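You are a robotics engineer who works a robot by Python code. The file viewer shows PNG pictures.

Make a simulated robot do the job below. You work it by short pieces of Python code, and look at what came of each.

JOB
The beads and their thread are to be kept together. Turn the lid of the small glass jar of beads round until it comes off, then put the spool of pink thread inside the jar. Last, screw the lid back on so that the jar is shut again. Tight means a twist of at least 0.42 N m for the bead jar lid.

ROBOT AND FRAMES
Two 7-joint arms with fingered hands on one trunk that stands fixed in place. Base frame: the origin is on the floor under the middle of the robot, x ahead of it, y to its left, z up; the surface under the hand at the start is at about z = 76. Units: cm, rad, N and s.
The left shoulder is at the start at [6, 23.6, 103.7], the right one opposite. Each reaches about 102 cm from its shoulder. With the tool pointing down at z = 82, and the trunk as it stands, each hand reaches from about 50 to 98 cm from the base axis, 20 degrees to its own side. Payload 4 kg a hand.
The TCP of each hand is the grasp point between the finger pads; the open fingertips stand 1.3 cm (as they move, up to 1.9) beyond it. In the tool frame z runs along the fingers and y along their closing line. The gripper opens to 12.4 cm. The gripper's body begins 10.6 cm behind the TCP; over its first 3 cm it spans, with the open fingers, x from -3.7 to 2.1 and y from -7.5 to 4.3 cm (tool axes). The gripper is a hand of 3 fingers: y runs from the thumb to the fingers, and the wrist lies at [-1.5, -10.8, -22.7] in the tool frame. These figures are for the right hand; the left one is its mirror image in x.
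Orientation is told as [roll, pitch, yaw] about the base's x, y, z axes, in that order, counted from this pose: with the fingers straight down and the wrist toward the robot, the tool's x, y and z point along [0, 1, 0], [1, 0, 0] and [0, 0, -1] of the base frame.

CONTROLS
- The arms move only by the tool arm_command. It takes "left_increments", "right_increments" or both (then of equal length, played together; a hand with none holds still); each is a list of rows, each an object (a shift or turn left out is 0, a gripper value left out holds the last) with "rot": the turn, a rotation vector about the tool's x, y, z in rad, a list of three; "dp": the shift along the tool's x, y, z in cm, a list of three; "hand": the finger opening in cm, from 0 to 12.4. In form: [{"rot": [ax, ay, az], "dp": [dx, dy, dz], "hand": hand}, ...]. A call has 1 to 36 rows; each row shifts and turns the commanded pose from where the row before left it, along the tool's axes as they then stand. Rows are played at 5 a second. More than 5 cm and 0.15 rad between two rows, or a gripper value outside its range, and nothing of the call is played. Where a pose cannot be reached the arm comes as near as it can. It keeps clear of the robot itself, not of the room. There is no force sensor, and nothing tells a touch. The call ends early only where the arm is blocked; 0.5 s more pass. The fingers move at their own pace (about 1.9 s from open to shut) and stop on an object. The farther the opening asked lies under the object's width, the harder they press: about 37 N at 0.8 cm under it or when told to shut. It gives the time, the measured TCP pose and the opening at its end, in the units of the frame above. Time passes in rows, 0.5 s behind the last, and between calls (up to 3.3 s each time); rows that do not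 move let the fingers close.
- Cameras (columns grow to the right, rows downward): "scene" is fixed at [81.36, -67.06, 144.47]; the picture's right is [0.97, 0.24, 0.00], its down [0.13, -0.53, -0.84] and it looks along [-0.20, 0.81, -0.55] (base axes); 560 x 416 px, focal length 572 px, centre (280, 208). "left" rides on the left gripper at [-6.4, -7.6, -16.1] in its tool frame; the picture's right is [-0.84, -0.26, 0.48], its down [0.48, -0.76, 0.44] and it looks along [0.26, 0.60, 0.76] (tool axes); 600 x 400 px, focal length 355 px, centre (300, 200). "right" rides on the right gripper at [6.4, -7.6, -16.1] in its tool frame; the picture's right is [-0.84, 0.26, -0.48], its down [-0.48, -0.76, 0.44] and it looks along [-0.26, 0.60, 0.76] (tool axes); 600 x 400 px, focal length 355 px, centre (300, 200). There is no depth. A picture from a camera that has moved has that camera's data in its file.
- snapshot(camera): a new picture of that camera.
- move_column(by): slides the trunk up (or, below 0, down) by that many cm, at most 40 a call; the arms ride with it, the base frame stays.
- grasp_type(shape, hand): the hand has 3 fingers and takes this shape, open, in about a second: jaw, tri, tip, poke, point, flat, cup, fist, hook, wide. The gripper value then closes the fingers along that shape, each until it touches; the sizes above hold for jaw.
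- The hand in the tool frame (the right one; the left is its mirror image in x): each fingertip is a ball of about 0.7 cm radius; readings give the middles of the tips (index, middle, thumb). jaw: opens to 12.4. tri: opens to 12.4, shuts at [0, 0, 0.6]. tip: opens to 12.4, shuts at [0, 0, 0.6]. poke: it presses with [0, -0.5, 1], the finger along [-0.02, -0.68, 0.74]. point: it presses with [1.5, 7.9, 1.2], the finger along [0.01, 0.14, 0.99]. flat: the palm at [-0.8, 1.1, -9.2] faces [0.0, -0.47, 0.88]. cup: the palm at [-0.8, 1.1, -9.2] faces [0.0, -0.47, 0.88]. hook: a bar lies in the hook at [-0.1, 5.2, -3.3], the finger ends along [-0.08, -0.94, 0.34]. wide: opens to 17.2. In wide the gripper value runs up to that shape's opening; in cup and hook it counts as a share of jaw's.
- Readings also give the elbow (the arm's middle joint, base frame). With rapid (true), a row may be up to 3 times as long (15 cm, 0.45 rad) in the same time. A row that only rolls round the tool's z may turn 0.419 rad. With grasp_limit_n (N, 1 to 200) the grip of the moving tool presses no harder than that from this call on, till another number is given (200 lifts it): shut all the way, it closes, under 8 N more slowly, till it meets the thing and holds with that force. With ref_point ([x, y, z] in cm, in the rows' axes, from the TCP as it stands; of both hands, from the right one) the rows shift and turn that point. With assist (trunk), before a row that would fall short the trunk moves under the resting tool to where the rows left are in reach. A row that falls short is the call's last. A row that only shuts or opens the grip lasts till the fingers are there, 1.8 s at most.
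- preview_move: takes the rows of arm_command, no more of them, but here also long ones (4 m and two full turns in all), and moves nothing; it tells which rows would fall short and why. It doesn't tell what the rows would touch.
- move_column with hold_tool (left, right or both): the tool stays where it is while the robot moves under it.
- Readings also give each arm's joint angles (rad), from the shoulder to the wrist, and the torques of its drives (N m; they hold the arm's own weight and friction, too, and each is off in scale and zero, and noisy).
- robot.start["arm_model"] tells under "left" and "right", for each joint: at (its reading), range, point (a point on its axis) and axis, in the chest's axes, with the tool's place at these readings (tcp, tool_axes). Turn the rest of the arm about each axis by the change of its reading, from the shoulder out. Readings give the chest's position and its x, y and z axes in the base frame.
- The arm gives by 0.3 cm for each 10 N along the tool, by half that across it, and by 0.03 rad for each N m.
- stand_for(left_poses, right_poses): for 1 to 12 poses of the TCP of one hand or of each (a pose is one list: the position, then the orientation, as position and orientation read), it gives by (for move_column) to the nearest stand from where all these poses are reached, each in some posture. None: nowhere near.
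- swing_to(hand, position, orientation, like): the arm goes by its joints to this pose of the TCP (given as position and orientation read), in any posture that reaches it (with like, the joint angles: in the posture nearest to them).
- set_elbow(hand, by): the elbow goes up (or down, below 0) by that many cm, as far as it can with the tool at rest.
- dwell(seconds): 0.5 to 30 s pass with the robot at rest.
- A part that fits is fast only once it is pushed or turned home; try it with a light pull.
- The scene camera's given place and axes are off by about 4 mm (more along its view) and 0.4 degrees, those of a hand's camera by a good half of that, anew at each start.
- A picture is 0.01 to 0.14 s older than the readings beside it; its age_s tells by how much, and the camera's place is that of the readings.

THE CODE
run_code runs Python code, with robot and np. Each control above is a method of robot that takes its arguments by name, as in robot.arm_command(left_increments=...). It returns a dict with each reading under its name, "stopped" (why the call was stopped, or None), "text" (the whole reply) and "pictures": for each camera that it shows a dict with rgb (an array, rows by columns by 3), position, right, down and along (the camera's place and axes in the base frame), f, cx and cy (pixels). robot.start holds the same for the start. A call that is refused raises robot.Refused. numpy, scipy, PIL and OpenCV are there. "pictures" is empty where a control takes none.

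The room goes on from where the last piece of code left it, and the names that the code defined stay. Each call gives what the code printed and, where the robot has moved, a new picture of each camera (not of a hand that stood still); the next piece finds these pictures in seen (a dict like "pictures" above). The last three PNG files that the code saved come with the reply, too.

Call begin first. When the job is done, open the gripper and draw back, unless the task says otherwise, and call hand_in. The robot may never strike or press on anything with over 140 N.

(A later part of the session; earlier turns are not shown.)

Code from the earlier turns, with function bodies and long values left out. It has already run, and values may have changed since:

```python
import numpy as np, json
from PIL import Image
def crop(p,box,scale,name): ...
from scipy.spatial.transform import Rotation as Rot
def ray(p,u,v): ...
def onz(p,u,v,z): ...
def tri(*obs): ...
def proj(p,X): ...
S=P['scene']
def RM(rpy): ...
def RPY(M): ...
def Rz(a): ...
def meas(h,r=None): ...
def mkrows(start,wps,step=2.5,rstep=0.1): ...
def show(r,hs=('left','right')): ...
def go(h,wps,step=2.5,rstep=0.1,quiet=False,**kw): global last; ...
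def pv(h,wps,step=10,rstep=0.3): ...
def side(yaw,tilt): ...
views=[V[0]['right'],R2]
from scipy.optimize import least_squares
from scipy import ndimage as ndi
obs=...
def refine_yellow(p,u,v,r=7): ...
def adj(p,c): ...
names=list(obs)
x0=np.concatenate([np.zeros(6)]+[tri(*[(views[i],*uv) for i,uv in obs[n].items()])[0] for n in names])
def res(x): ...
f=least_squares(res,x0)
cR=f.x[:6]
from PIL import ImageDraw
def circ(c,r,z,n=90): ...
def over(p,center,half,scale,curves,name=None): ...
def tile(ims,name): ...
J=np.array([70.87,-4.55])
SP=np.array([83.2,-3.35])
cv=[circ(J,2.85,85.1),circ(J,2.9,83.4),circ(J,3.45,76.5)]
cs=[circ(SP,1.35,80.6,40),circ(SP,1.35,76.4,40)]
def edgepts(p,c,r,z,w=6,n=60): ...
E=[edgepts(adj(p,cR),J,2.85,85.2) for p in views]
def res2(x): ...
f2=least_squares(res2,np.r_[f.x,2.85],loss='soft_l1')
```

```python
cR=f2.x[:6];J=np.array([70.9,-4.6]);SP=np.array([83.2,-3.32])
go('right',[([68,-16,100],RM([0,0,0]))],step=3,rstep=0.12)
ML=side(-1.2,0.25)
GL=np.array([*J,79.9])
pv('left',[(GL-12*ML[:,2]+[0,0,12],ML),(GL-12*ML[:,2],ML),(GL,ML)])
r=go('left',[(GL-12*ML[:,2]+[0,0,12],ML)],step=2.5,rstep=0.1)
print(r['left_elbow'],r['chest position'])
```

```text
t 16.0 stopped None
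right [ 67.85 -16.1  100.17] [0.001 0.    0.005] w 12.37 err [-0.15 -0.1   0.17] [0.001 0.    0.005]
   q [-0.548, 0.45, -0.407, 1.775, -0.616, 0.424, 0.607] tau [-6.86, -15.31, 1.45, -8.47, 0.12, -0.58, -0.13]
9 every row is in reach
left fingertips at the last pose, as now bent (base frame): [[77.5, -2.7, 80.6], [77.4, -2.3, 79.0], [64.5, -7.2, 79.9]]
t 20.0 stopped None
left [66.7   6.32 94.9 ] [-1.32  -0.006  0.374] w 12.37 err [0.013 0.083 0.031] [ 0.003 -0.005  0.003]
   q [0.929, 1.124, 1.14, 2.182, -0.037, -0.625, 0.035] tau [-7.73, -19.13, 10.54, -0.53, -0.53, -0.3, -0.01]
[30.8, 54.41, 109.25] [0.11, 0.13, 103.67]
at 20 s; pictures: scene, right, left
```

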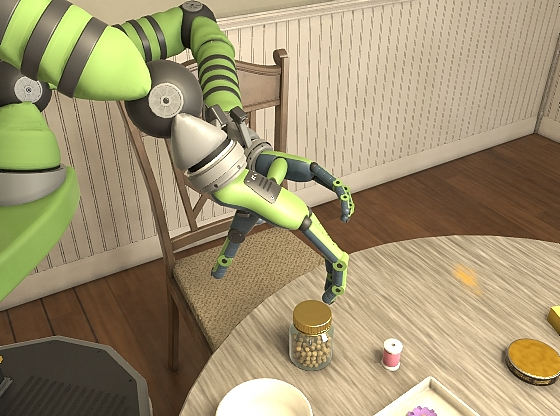

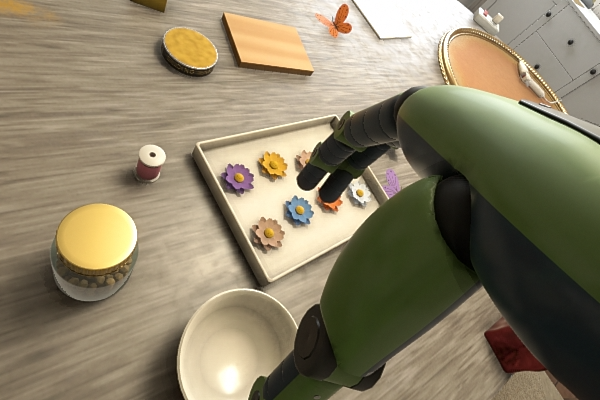

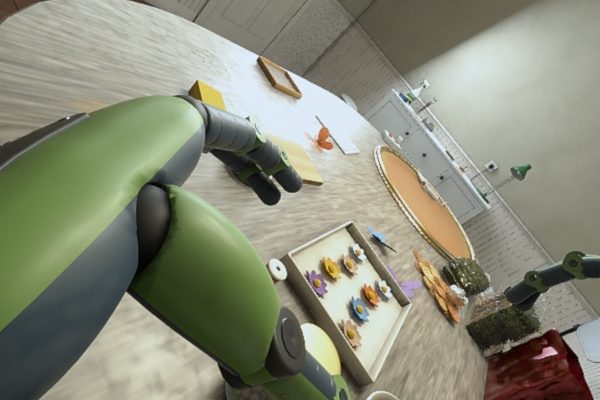

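```python
r=robot.set_elbow(hand='left',by=20);last=r
show(r);print(r['left_elbow'],r['text'][-400:])
```

```text
t 22.1 stopped None
left [66.68  6.35 94.88] [-1.323 -0.002  0.374] w 12.37 err [-0.007  0.113  0.011] [-0.001 -0.003  0.003]
   q [0.288, 0.663, 0.304, 2.182, -0.518, -0.843, 1.089] tau [-8.1, -19.33, 6.35, -3.65, -0.22, -0.99, -0.04]
right [ 67.86 -16.08 100.17] [0.001 0.002 0.005] w 12.37 err [-0.14 -0.08  0.17] [0.001 0.002 0.005]
   q [-0.55, 0.449, -0.405, 1.775, -0.616, 0.428, 0.607] tau [-6.85, -15.35, 1.73, -8.55, 0.09, -0.67, -0.12]
[32.65, 40.06, 128.69] 0.8, 6.92, 0.5], [-0.9, 6.84, 0.5], [0.02, -6.96, 0.15]]
right_joint angles: [-0.55, 0.449, -0.405, 1.775, -0.616, 0.428, 0.607]
right_joint torques: [-6.85, -15.35, 1.73, -8.55, 0.09, -0.67, -0.12]
right_elbow: [24.12, -26.5, 138.98]
trunk travel left (down, up): [-40.0, 19.0]
chest position: [0.24, 0.03, 103.49]
chest axes: [[1.0, 0.0001, -0.0022], [-0.0001, 1.0, -0.0004], [0.0022, 0.0004, 1.0]]
at 22 s; pictures: scene
```

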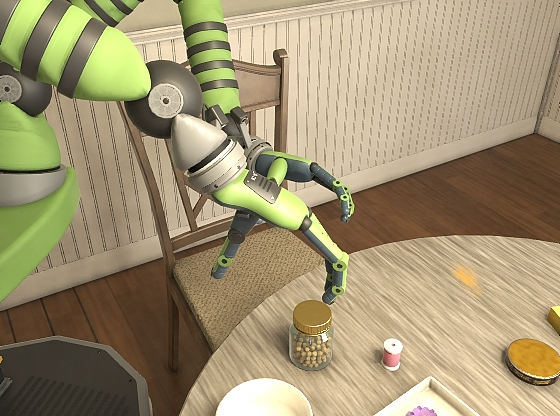

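```python
for dz in (8,4,0):
    r=go('left',[(GL-12*ML[:,2]+[0,0,dz],ML,11.0)],step=2)
    print(r['left_elbow'])
    if r['left_elbow'][2]<113: break
```

```text
t 23.1 stopped None
left [66.67  6.12 90.84] [-1.323 -0.002  0.372] w 10.98 err [-0.017 -0.117 -0.029] [-0.001 -0.003  0.001]
   q [0.302, 0.757, 0.283, 2.164, -0.543, -0.904, 1.049] tau [-8.03, -19.89, 6.16, -3.67, -0.26, -0.95, -0.04]
[34.97, 40.13, 125.61]
t 24.1 stopped None
left [66.59  6.17 86.96] [-1.323 -0.004  0.372] w 10.89 err [-0.097 -0.067  0.091] [-0.001 -0.005  0.001]
   q [0.309, 0.853, 0.246, 2.133, -0.578, -0.965, 1.028] tau [-7.96, -20.84, 6.07, -2.34, -0.26, -0.91, -0.05]
[37.21, 39.79, 122.65]
t 24.9 stopped None
left [66.59  6.24 82.93] [-1.323 -0.004  0.374] w 10.89 err [-0.097  0.003  0.061] [-0.001 -0.005  0.003]
   q [0.326, 0.949, 0.227, 2.089, -0.609, -1.011, 1.004] tau [-7.8, -20.77, 5.97, -1.76, -0.37, -1.1, -0.03]
[38.78, 40.07, 118.91]
at 25 s; pictures: scene, left
```

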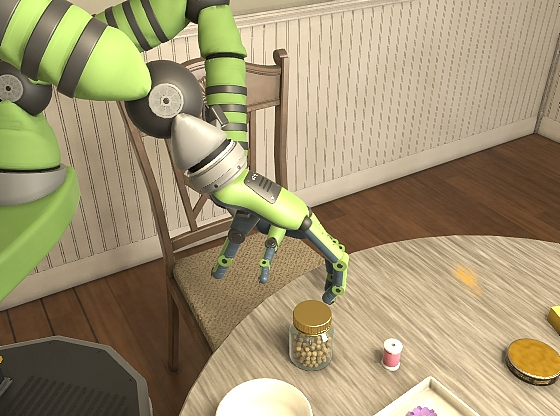

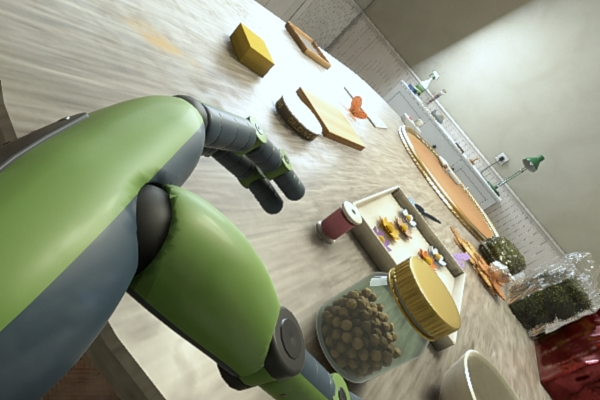

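```python
Lp=seen['left']
cv=[circ(J,2.87,85.3),circ(J,2.9,83.7),circ(J,3.4,76.8),circ(J,3.4,80),circ(J,3.4,82)]
over(Lp,[*J,81],90,5,cv,'a.png')
r=go('left',[(GL-5*ML[:,2],ML)],step=1.5);print(r['left_elbow'])
```

```text
t 26.4 stopped None
left [69.2  -0.03 81.07] [-1.321 -0.002  0.372] w 10.89 err [ 0.055  0.055 -0.067] [ 0.001 -0.002  0.001]
   q [0.225, 1.065, 0.257, 1.979, -0.489, -1.0, 0.939] tau [-9.3, -21.98, 6.98, -2.23, -0.34, -1.05, -0.05]
[41.87, 36.06, 116.21]
at 26 s; pictures: scene, left, a.png
```

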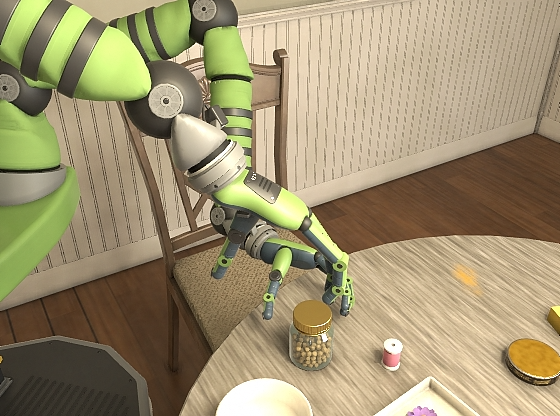

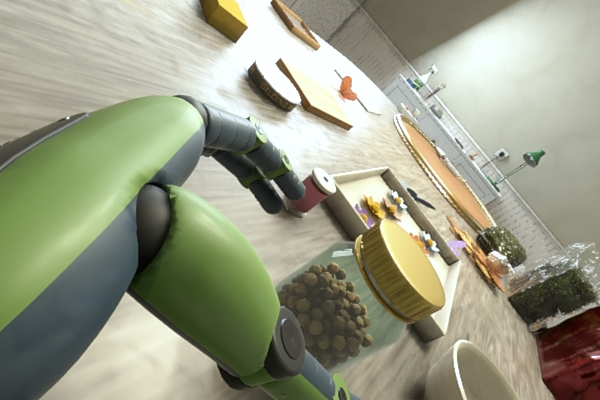

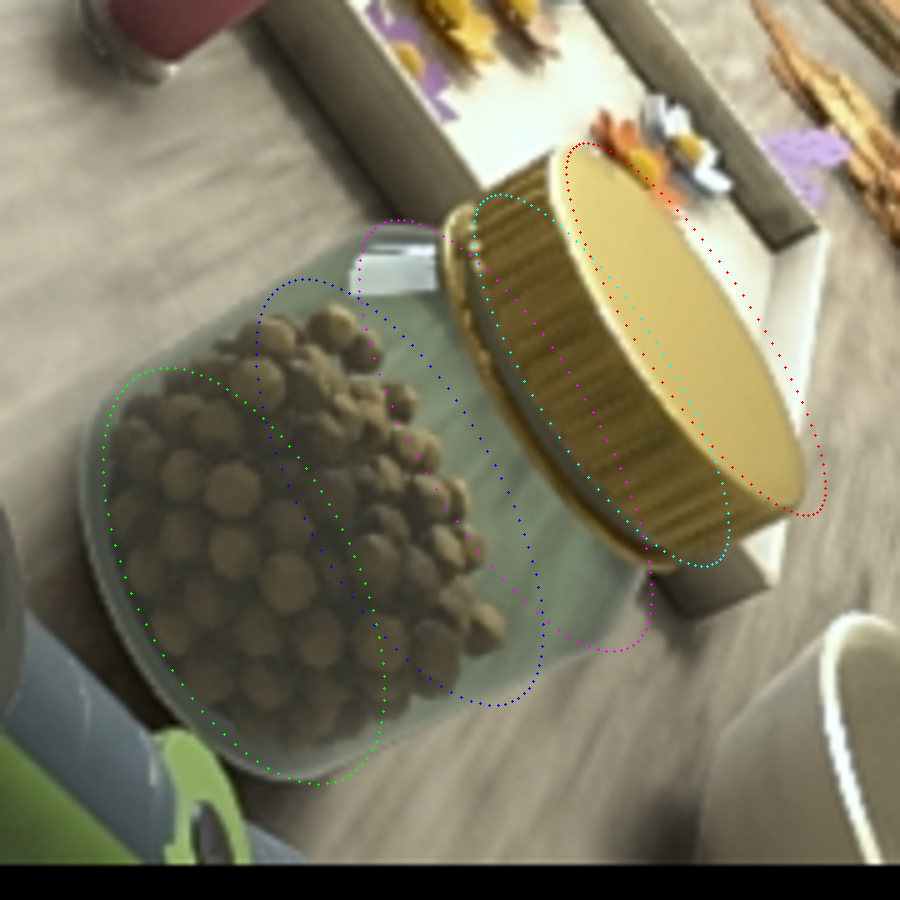

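```python
def grip(h,w,n=1,**kw):
    global last
    r=robot.arm_command(**{h+'_increments':[{'hand':w}]+[{}]*n},**kw);last=r;show(r,(h,));print('   tips',r[h+'_fingertips']);return r
r=go('left',[(GL,ML)],step=1.0)
grip('left',8.0)
grip('left',0,n=3,grasp_limit_n=10)
```

```text
t 27.8 stopped None
left [70.94 -4.75 79.96] [-1.321 -0.002  0.372] w 10.89 err [ 0.04 -0.15  0.06] [ 0.001 -0.002  0.001]
   q [0.145, 1.145, 0.264, 1.88, -0.415, -0.988, 0.916] tau [-9.56, -22.33, 7.24, -2.76, -0.34, -0.91, -0.05]
t 29.8 stopped None
left [70.94 -4.73 79.93] [-1.321 -0.002  0.372] w 8.19 err [ 0.04 -0.13  0.03] [ 0.001 -0.002  0.001]
   q [0.145, 1.145, 0.264, 1.88, -0.415, -0.988, 0.916] tau [-9.75, -22.41, 7.71, -2.73, -0.56, -1.05, 0.08]
   tips [[-0.86, 4.2, 0.44], [0.89, 4.39, 0.51], [0.0, -4.68, 0.6]]
t 30.8 stopped None
left [70.94 -4.75 79.94] [-1.321 -0.004  0.372] w 8.13 err [ 0.04 -0.15  0.04] [ 0.001 -0.004  0.001]
   q [0.145, 1.145, 0.264, 1.88, -0.415, -0.988, 0.916] tau [-9.03, -22.56, 7.23, -2.48, -0.45, -1.09, 0.06]
   tips [[-0.86, 4.2, 0.44], [0.89, 4.39, 0.51], [-0.03, -4.57, 0.65]]
at 31 s; pictures: scene, left
```

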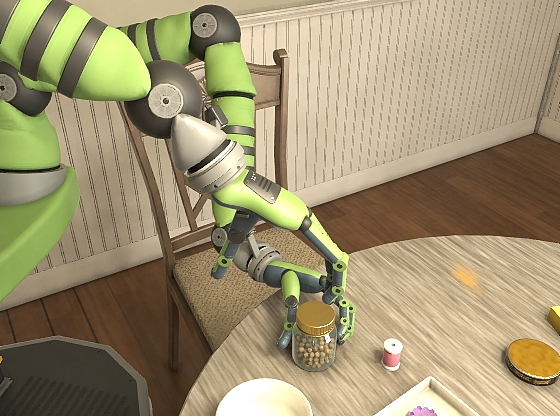

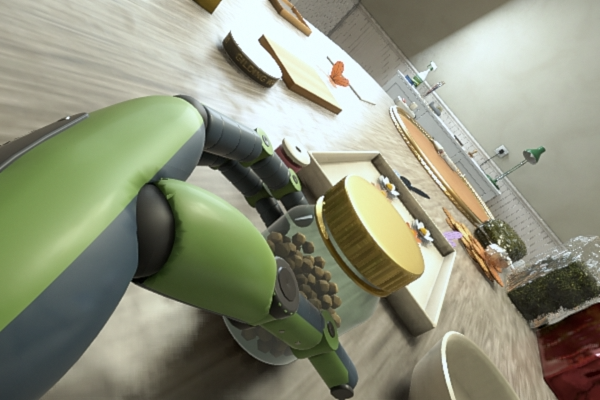

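```python
crop(seen['scene'],(250,260,390,390),7,'a.png')
crop(seen['left'],(180,130,460,400),4,'b.png')
```

```text
at 31 s; pictures: a.png, b.png
```

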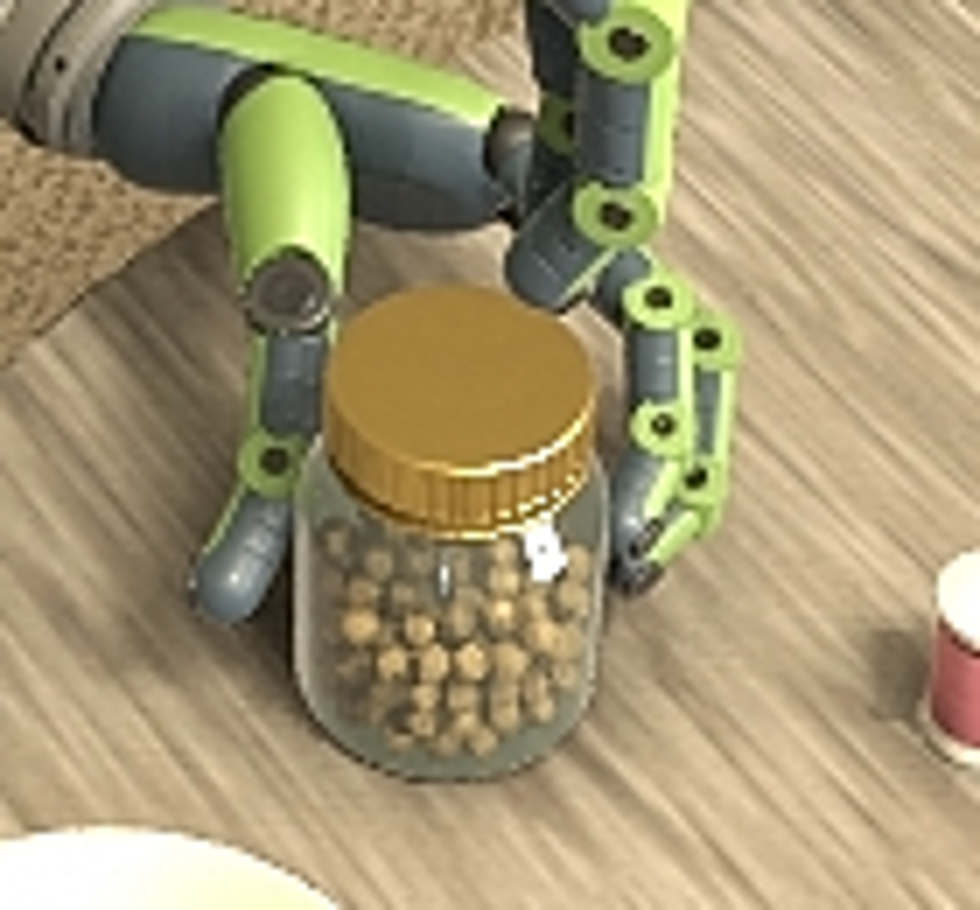

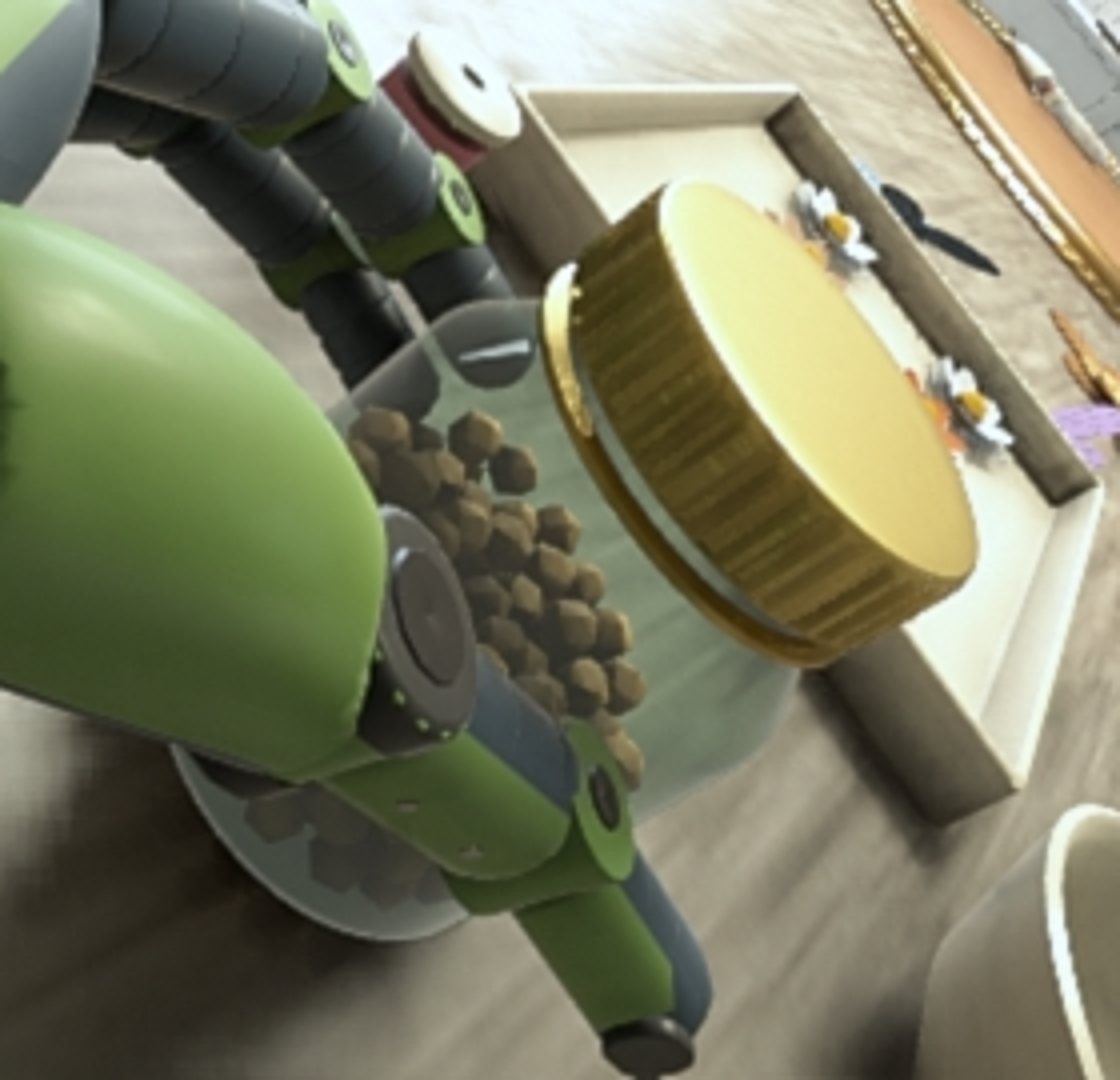

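```python
Lgrip0=seen['left'];Sgrip0=seen['scene']
go('right',[([75,-28,103],RM([0,0,0.2]))],step=3,rstep=0.12)
out={}
for sh in ('jaw','tri','tip'):
    r=robot.grasp_type(shape=sh,hand='right');last=r
    ims=[]
    for w in (6.8,5.6,2.7):
        r=robot.arm_command(right_increments=[{'hand':w},{},{}]);last=r
        print(sh,w,r['right_gripper_width'],r['right_fingertips'])
        p=robot.snapshot(camera='scene')['pictures']['scene']
        c,M=meas('right')
        ims.append(over(p,c+[0,0,3],65,4,[np.array([c+M@t for t in r['right_fingertips']]+[c]),np.array([c+[0,0,k] for k in range(-2,6)])]))
    tile(ims,sh+'.png')
```

```text
t 33.1 stopped None
right [ 75.12 -27.87 103.15] [ 0.001 -0.004  0.202] w 12.37 err [0.12 0.13 0.15] [ 0.002 -0.004  0.002]
   q [-0.01, 0.492, -0.012, 1.445, -0.288, 0.578, -0.124] tau [-8.3, -19.56, 3.09, -8.33, 0.25, -0.61, -0.06]
jaw 6.8 6.98 [[0.76, 4.11, 0.5], [-0.91, 4.13, 0.53], [-0.04, -4.16, 0.59]]
jaw 5.6 5.51 [[0.8, 3.45, 0.56], [-0.91, 3.45, 0.5], [0.07, -3.48, 0.68]]
jaw 2.7 2.61 [[0.73, 1.97, 0.45], [-0.94, 2.01, 0.56], [-0.06, -2.11, 0.84]]
tri 6.8 6.82 [[0.88, 4.15, 0.57], [-0.94, 4.06, 0.52], [0.0, -4.13, 0.57]]
tri 5.6 5.64 [[0.87, 3.41, 0.51], [-0.91, 3.46, 0.57], [-0.1, -3.62, 0.65]]
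tri 2.7 2.67 [[0.83, 1.99, 0.45], [-0.95, 2.05, 0.52], [-0.04, -2.09, 0.81]]
tip 6.8 6.77 [[0.06, 4.11, 0.5], [-0.93, -0.75, -5.73], [-0.03, -4.23, 0.62]]
tip 5.6 5.67 [[-0.01, 3.57, 0.52], [-0.93, -0.75, -5.73], [0.03, -3.74, 0.7]]
tip 2.7 2.88 [[-0.04, 1.99, 0.49], [-0.9, -0.64, -5.9], [0.1, -2.24, 0.86]]
at 50 s; pictures: scene, right, jaw.png, tri.png, tip.png
```

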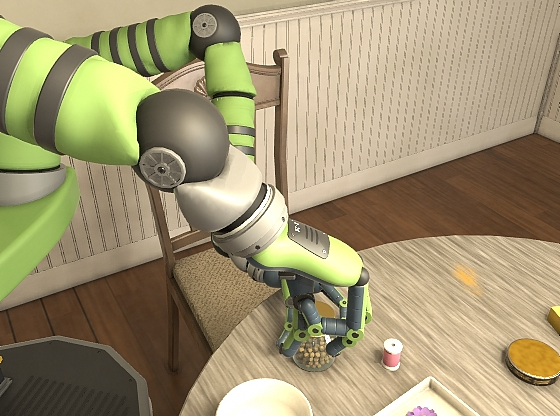

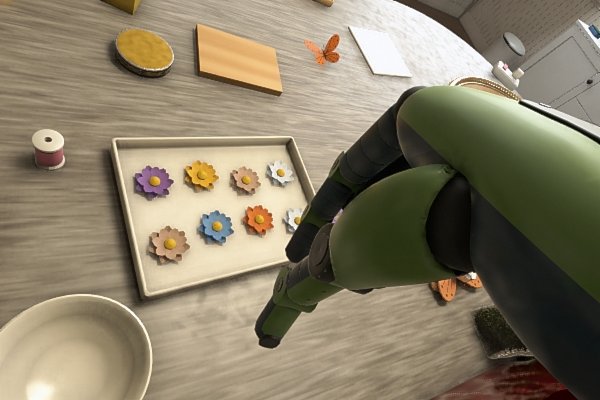

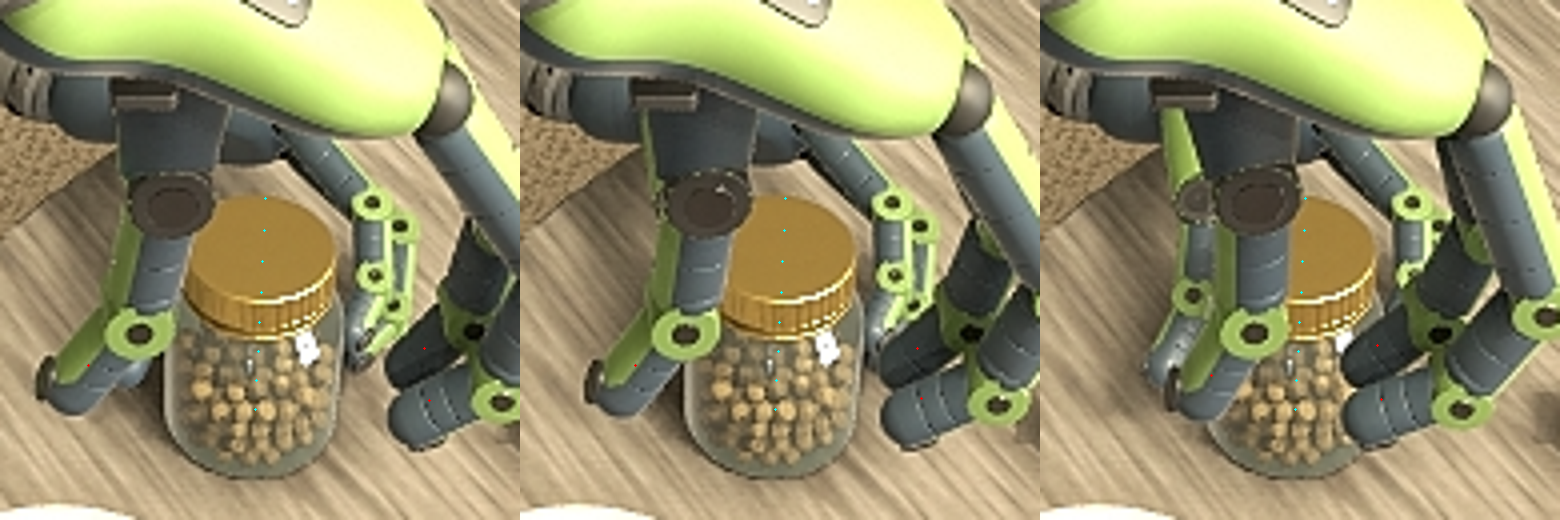

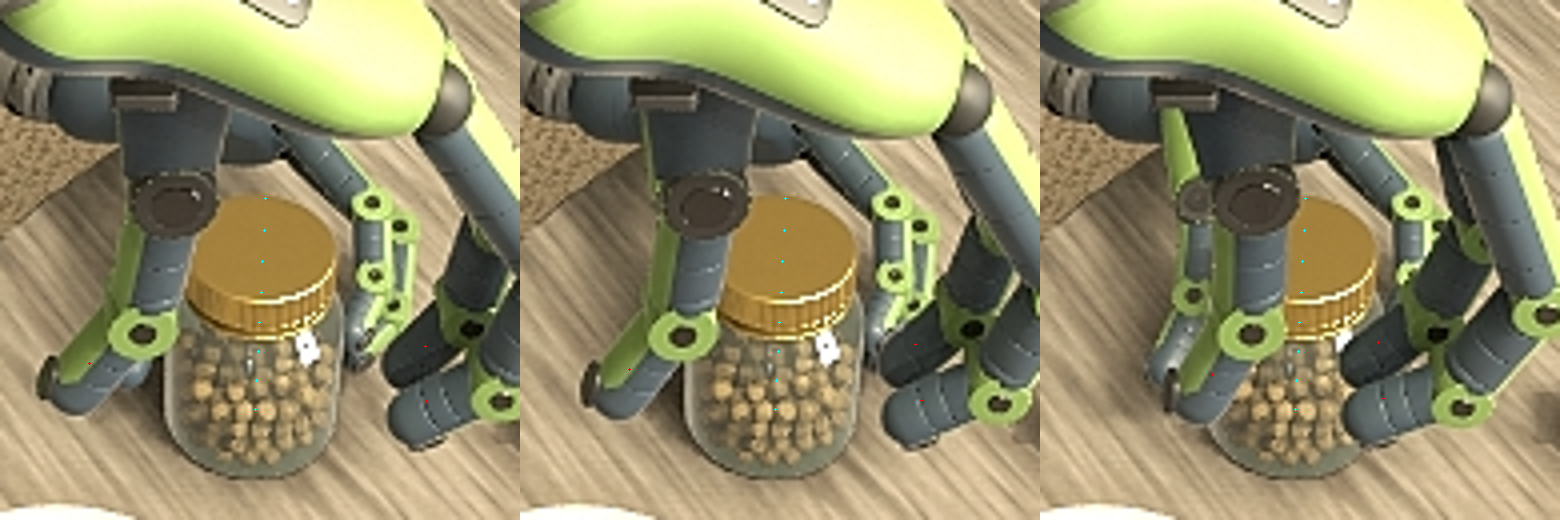

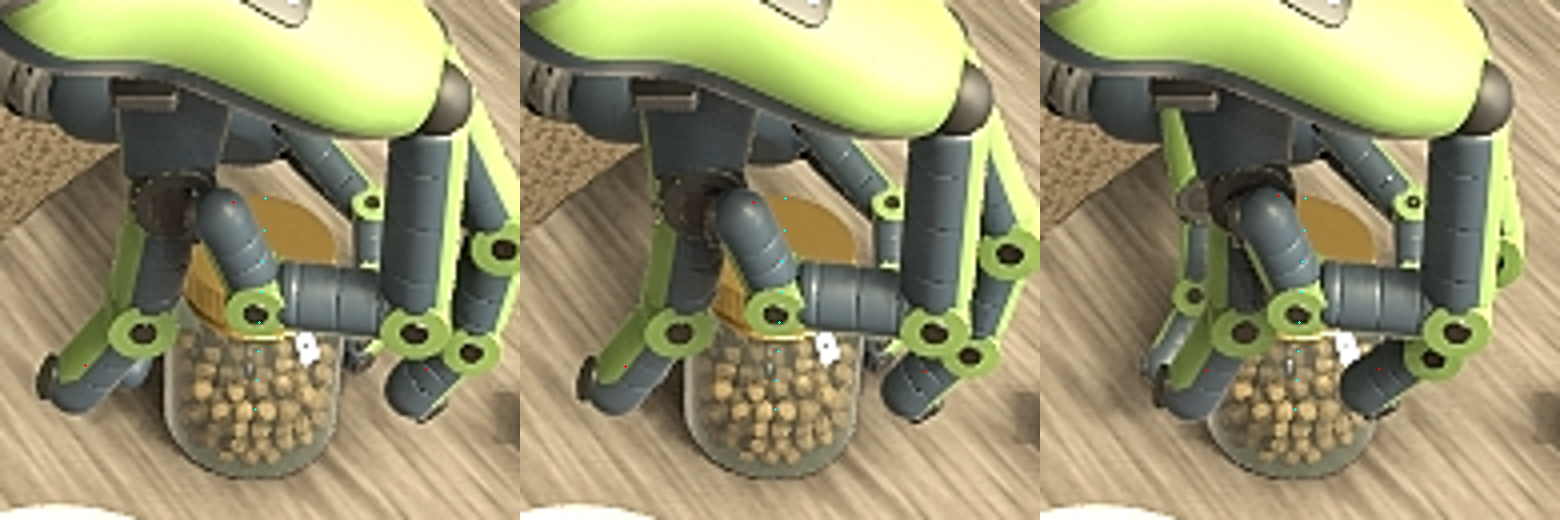

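```python
r=robot.grasp_type(shape='jaw',hand='right');last=r
go('right',[([70,-6,96],RM([0,0,0.3]),12.4)],step=3,rstep=0.12)
robot.dwell(seconds=0.5)
def fitlid(p,c0,z=85.35,r0=2.83,w=8):
    q=adj(p,cR);c=np.array(c0,float)
    for it in range(3):
        e=edgepts(q,c,r0,z,w=w if it==0 else 5)
        W=np.array([onz(q,u,v,z)[:2] for u,v in e])
        g=least_squares(lambda y:np.linalg.norm(W-y[:2],axis=1)-y[2],[*c,r0],loss='cauchy',f_scale=0.03);c=g.x[:2]
    print('lid',g.x,len(e),np.median(abs(g.fun)));return c
p=robot.snapshot(camera='right')['pictures']['right']
J1=fitlid(p,J+[0.7,-0.2])
over(adj(p,cR),[*J1,82],100,5,[circ(J1,2.83,85.35)],'a.png')
c,M=meas('left');print('jar in left tool',M.T@(np.array([*J1,79.9])-c))
```

```text
t 53.4 stopped None
right [69.72 -5.86 95.87] [0.002 0.004 0.3  ] w 11.69 err [-0.28  0.14 -0.13] [ 0.001  0.004 -0.   ]
   q [-0.478, 0.607, -0.229, 1.677, -0.478, 0.351, 0.323] tau [-7.4, -19.15, 2.1, -8.45, 0.31, -0.75, -0.12]
lid [71.487 -4.681  2.848] 56 0.014684090822970841
jar in left tool [0.02  0.529 0.131]
at 54 s; pictures: scene, right, a.png
```

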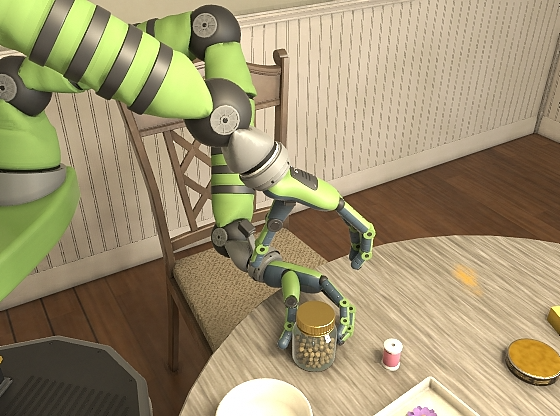

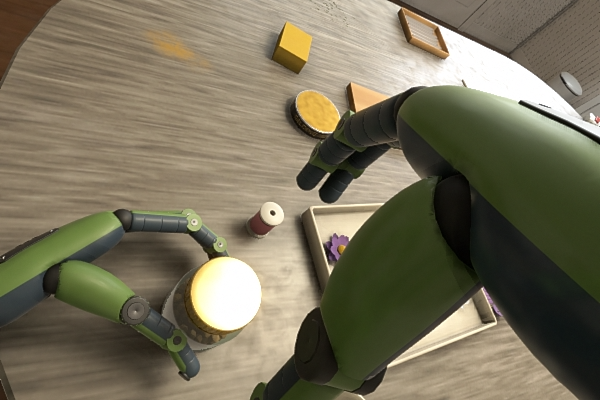

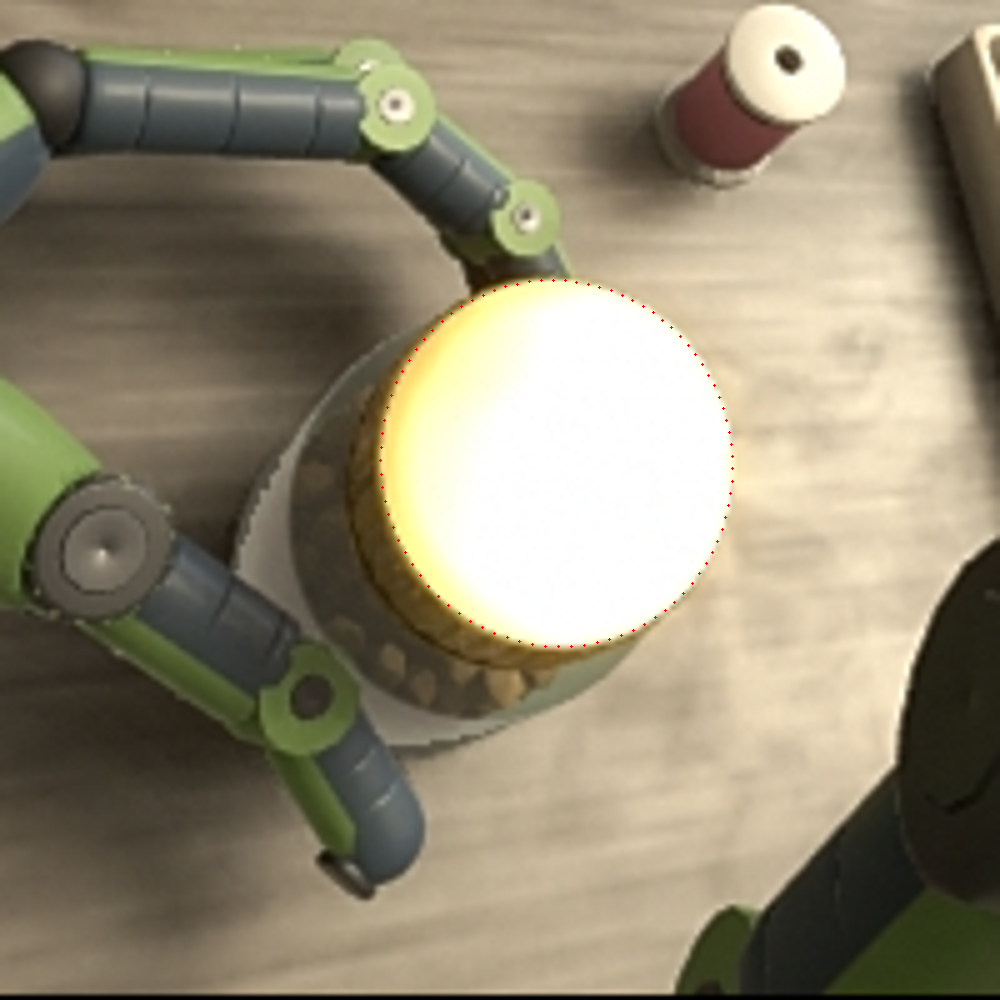

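```python
grip('left',9.8)
GL2=np.array([*J1,79.8])-ML@np.array([0,0.7,-0.7])
GL2[2]=79.6
go('left',[(GL2,ML)],step=0.4)
grip('left',0,n=4,grasp_limit_n=8)
grip('left',0,n=4,grasp_limit_n=40)
p=robot.snapshot(camera='right')['pictures']['right']
J2=fitlid(p,J1)
over(adj(p,cR),[*J1,82],100,5,[circ(J2,2.83,85.35)],'a.png')
c,M=meas('left');print('jar in left tool',M.T@(np.array([*J2,79.7])-c))
```

```text
t 57.7 stopped None
left [70.95 -4.74 79.95] [-1.321 -0.002  0.372] w 9.63 err [ 0.05 -0.14  0.05] [ 0.001 -0.002  0.001]
   q [0.145, 1.145, 0.264, 1.881, -0.415, -0.988, 0.916] tau [-9.27, -22.37, 7.2, -2.48, -0.41, -0.99, 0.03]
   tips [[-0.81, 5.47, 0.53], [0.87, 5.62, 0.48], [-0.01, -5.71, 0.35]]
t 58.7 stopped None
left [70.9  -5.65 79.64] [-1.321 -0.002  0.372] w 9.63 err [-0.181 -0.083  0.04 ] [ 0.001 -0.002  0.001]
   q [0.131, 1.162, 0.267, 1.864, -0.4, -0.99, 0.906] tau [-9.6, -22.35, 7.27, -2.71, -0.36, -1.03, -0.06]
t 60.9 stopped None
left [70.91 -5.64 79.66] [-1.323 -0.004  0.374] w 8.07 err [-0.171 -0.073  0.06 ] [-0.001 -0.005  0.003]
   q [0.131, 1.162, 0.267, 1.864, -0.4, -0.991, 0.906] tau [-9.52, -22.22, 7.14, -2.37, -0.5, -0.93, 0.02]
   tips [[-0.85, 4.19, 0.45], [0.91, 4.4, 0.52], [0.02, -4.72, 0.58]]
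t 62.0 stopped None
left [71.15 -5.57 79.64] [-1.323 -0.004  0.372] w 8.23 err [ 0.069 -0.003  0.04 ] [-0.001 -0.005  0.001]
   q [0.131, 1.161, 0.267, 1.862, -0.4, -0.988, 0.908] tau [-8.61, -21.68, 6.2, -2.95, -0.22, -0.8, -0.09]
   tips [[-0.69, 4.31, 0.56], [0.91, 4.4, 0.52], [0.09, -4.12, 0.81]]
lid [71.727 -4.646  2.841] 59 0.010631644126922524
jar in left tool [ 0.105  0.873 -0.645]
at 62 s; pictures: scene, left, a.png
```

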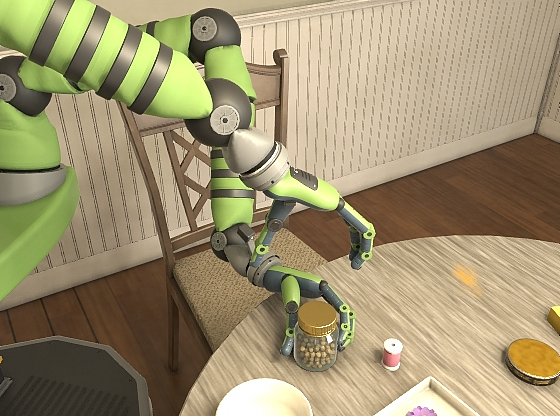

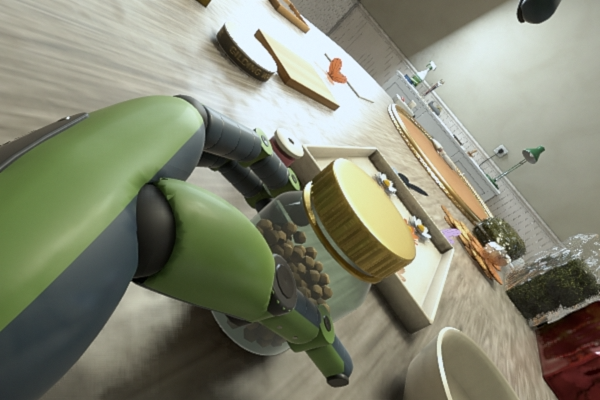

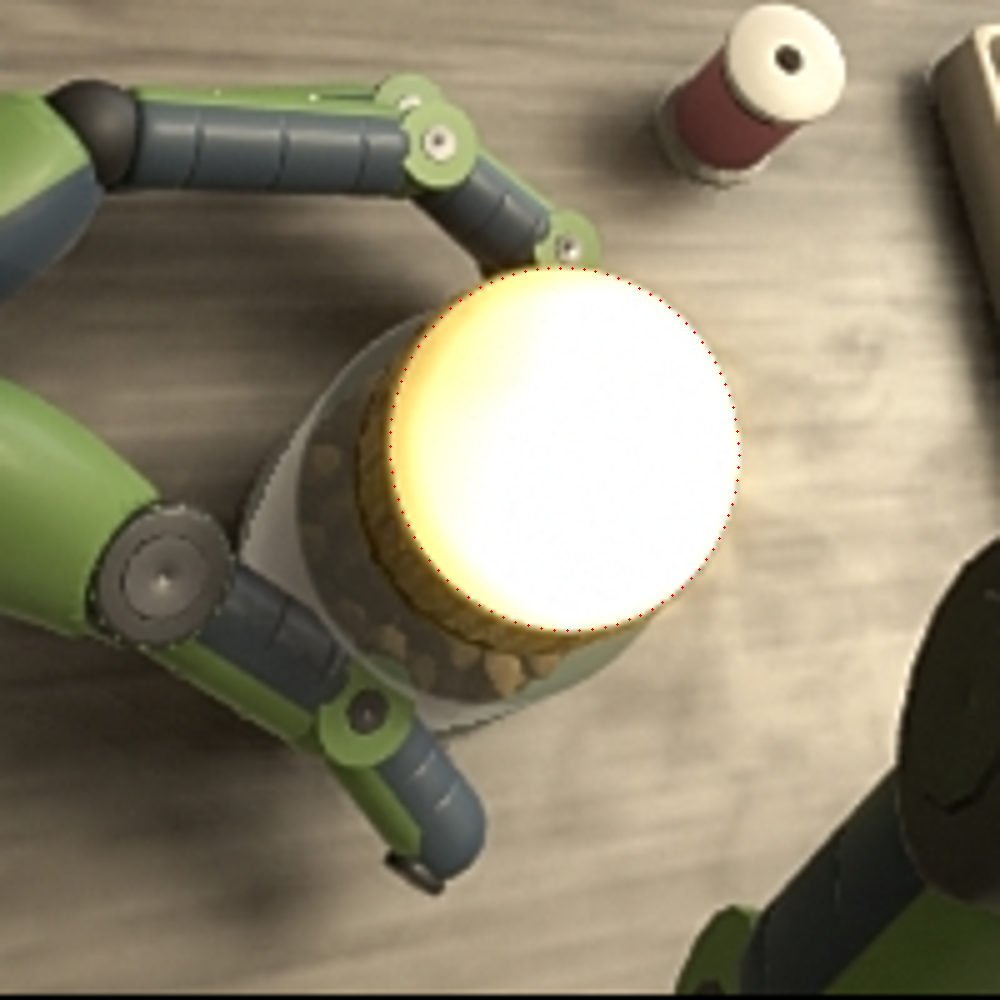

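```python
J=J2.copy()
TILT=-0.07;OFF=-0.5;ZG=84.7
def lidpose(yaw,dz=0,c=None):
    c=J if c is None else c
    return (np.array([*c,ZG+dz])+Rz(yaw)@[OFF,0,0],RM([0,TILT,yaw]))
Y0=-0.7
go('right',[(*lidpose(Y0,8),8.6)],step=2,rstep=0.12)
robot.dwell(seconds=1)
p=robot.snapshot(camera='right')['pictures']['right'];fitlid(p,J)
r=go('right',[lidpose(Y0,2.5)],step=1)
print(r['right_fingertips'],r['right_elbow'])
show(r,('left',))
```

```text
t 66.4 stopped None
right [71.16 -4.18 92.65] [ 0.    -0.071 -0.702] w 8.67 err [-0.184  0.144 -0.05 ] [-0.001 -0.001 -0.002]
   q [-1.025, 1.038, -0.897, 1.515, -0.36, 0.675, 1.388] tau [-7.72, -20.73, -5.85, -7.79, -0.13, -0.13, -0.07]
lid [71.704 -4.529  2.827] 58 0.01681891339852304
t 69.1 stopped None
right [71.08 -4.12 87.25] [ 0.    -0.071 -0.697] w 8.67 err [-0.264  0.204  0.05 ] [-0.001 -0.001  0.003]
   q [-1.007, 1.122, -0.892, 1.545, -0.349, 0.586, 1.44] tau [-8.21, -21.75, -6.29, -6.41, -0.16, -0.27, -0.05]
[[0.76, 5.0, 0.57], [-0.89, 5.0, 0.52], [-0.02, -5.1, 0.39]] [28.21, -1.04, 128.08]
t 69.1 stopped None
left [71.14 -5.56 79.7 ] [-1.322 -0.003  0.373] w 8.1 err [0.059 0.007 0.1  ] [-0.    -0.003  0.002]
   q [0.131, 1.161, 0.267, 1.864, -0.4, -0.99, 0.906] tau [-8.92, -21.97, 6.55, -2.46, -0.39, -0.8, 0.02]
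at 69 s; pictures: scene, right
```

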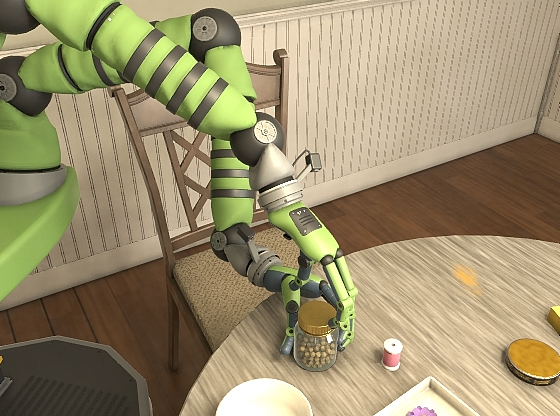

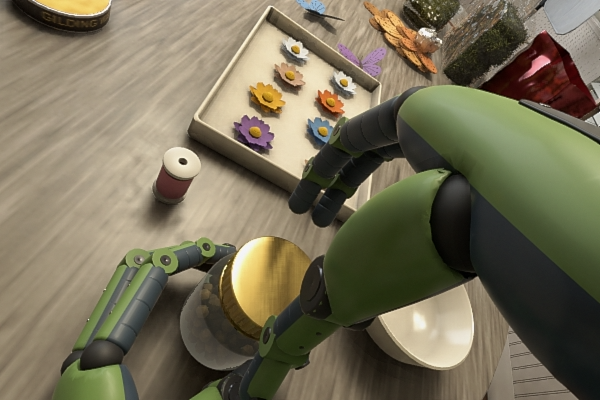

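```python
J=np.array([71.71,-4.58])
p0,M0=lidpose(Y0,0)
r=go('right',[(p0+[0.15,-0.1,0],M0)],step=0.7)
print('target',p0)
Lp=robot.snapshot(camera='left')['pictures']['left']
crop(Lp,(240,40,520,340),4,'a.png')
```

```text
t 70.4 stopped None
right [71.35 -4.22 84.71] [ 0.    -0.071 -0.697] w 8.67 err [-0.128  0.138  0.01 ] [-0.001 -0.001  0.003]
   q [-0.993, 1.164, -0.888, 1.546, -0.342, 0.55, 1.461] tau [-8.11, -22.7, -6.18, -6.53, -0.2, -0.26, -0.02]
target [71.328 -4.258 84.7  ]
at 70 s; pictures: scene, right, a.png
```

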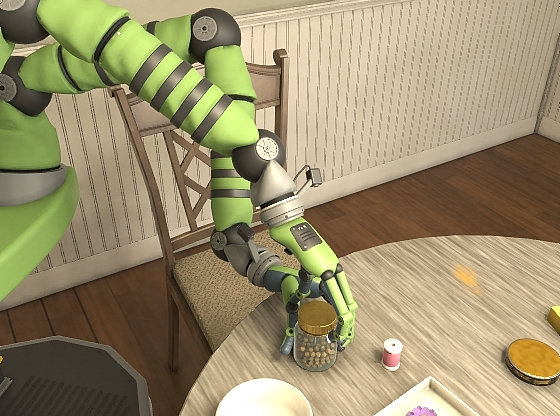

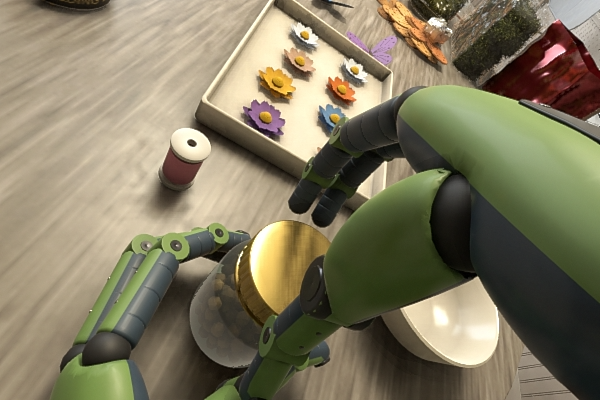

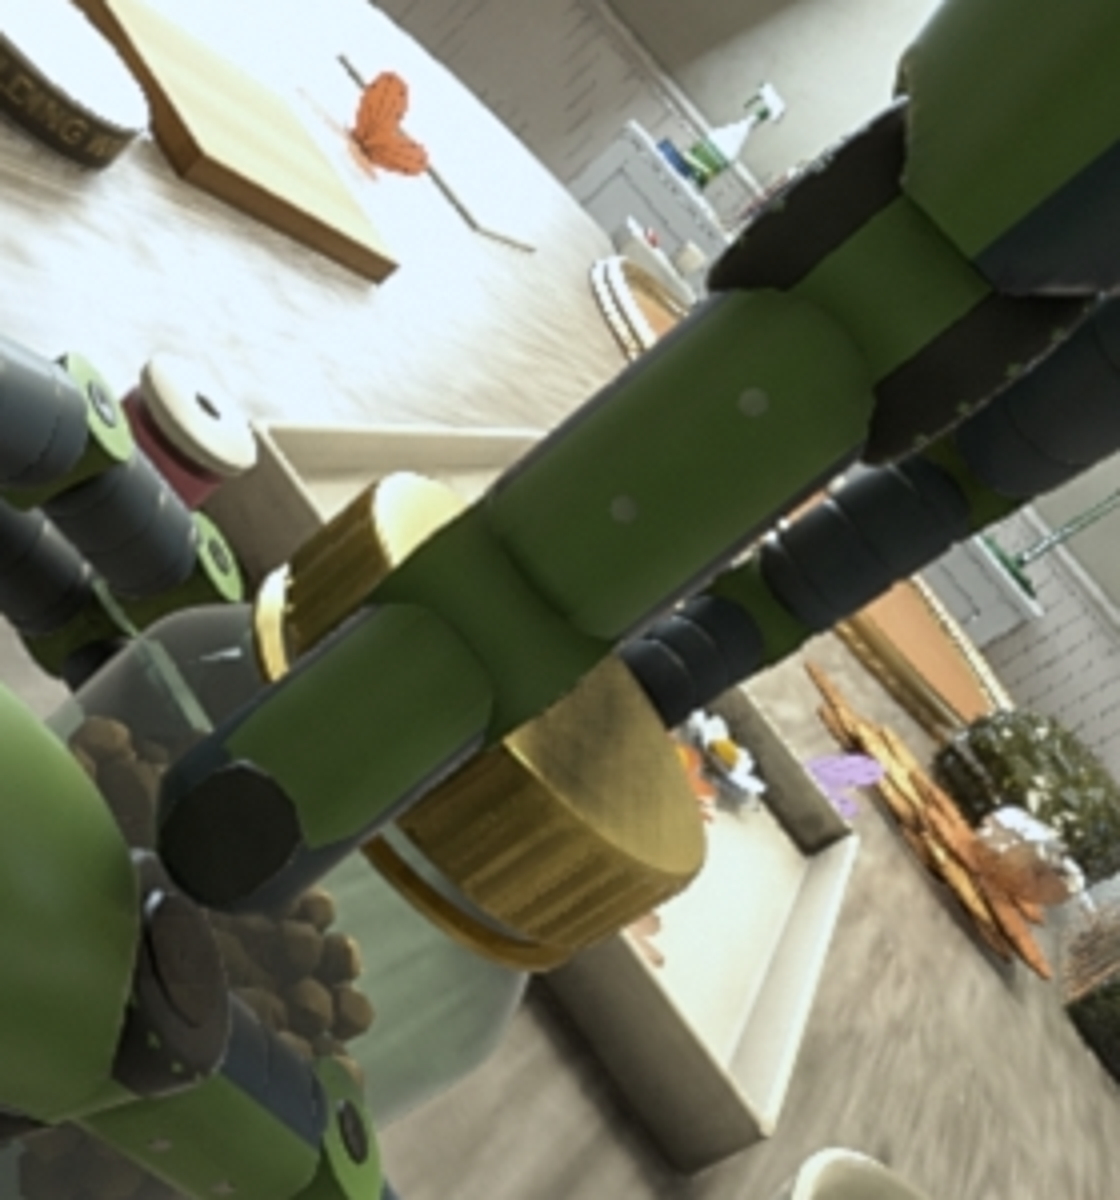

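```python
grip('right',0,n=4,grasp_limit_n=8)
r=grip('right',0,n=4,grasp_limit_n=35)
show(r,('left',))
Lp=robot.snapshot(camera='left')['pictures']['left']
crop(Lp,(240,40,520,340),3,'a.png')
crop(robot.snapshot(camera='scene')['pictures']['scene'],(260,260,380,380),7,'b.png')
```

```text
t 72.7 stopped None
right [71.41 -4.4  84.83] [ 0.002 -0.071 -0.697] w 5.99 err [-0.068 -0.042  0.13 ] [ 0.001 -0.002  0.003]
   q [-0.991, 1.164, -0.888, 1.546, -0.342, 0.55, 1.459] tau [-8.92, -20.92, -4.91, -5.87, 0.18, -0.06, -0.16]
   tips [[0.82, 3.58, 0.48], [-0.91, 3.57, 0.48], [0.05, -3.84, 0.76]]
t 73.8 stopped None
right [71.44 -4.19 84.91] [ 0.002 -0.068 -0.7  ] w 5.66 err [-0.038  0.168  0.21 ] [0.003 0.    0.   ]
   q [-0.99, 1.161, -0.887, 1.543, -0.34, 0.553, 1.457] tau [-7.82, -20.25, -4.4, -5.39, 0.06, -0.29, -0.17]
   tips [[0.82, 3.58, 0.48], [-0.91, 3.58, 0.56], [-0.07, -3.39, 0.8]]
t 73.8 stopped None
left [71.12 -5.53 79.7 ] [-1.324 -0.006  0.375] w 8.15 err [0.039 0.037 0.1  ] [-0.001 -0.007  0.004]
   q [0.131, 1.161, 0.267, 1.866, -0.396, -0.993, 0.904] tau [-9.46, -22.71, 6.99, -2.89, -0.48, -0.64, 0.02]
at 74 s; pictures: scene, right, a.png, b.png
```

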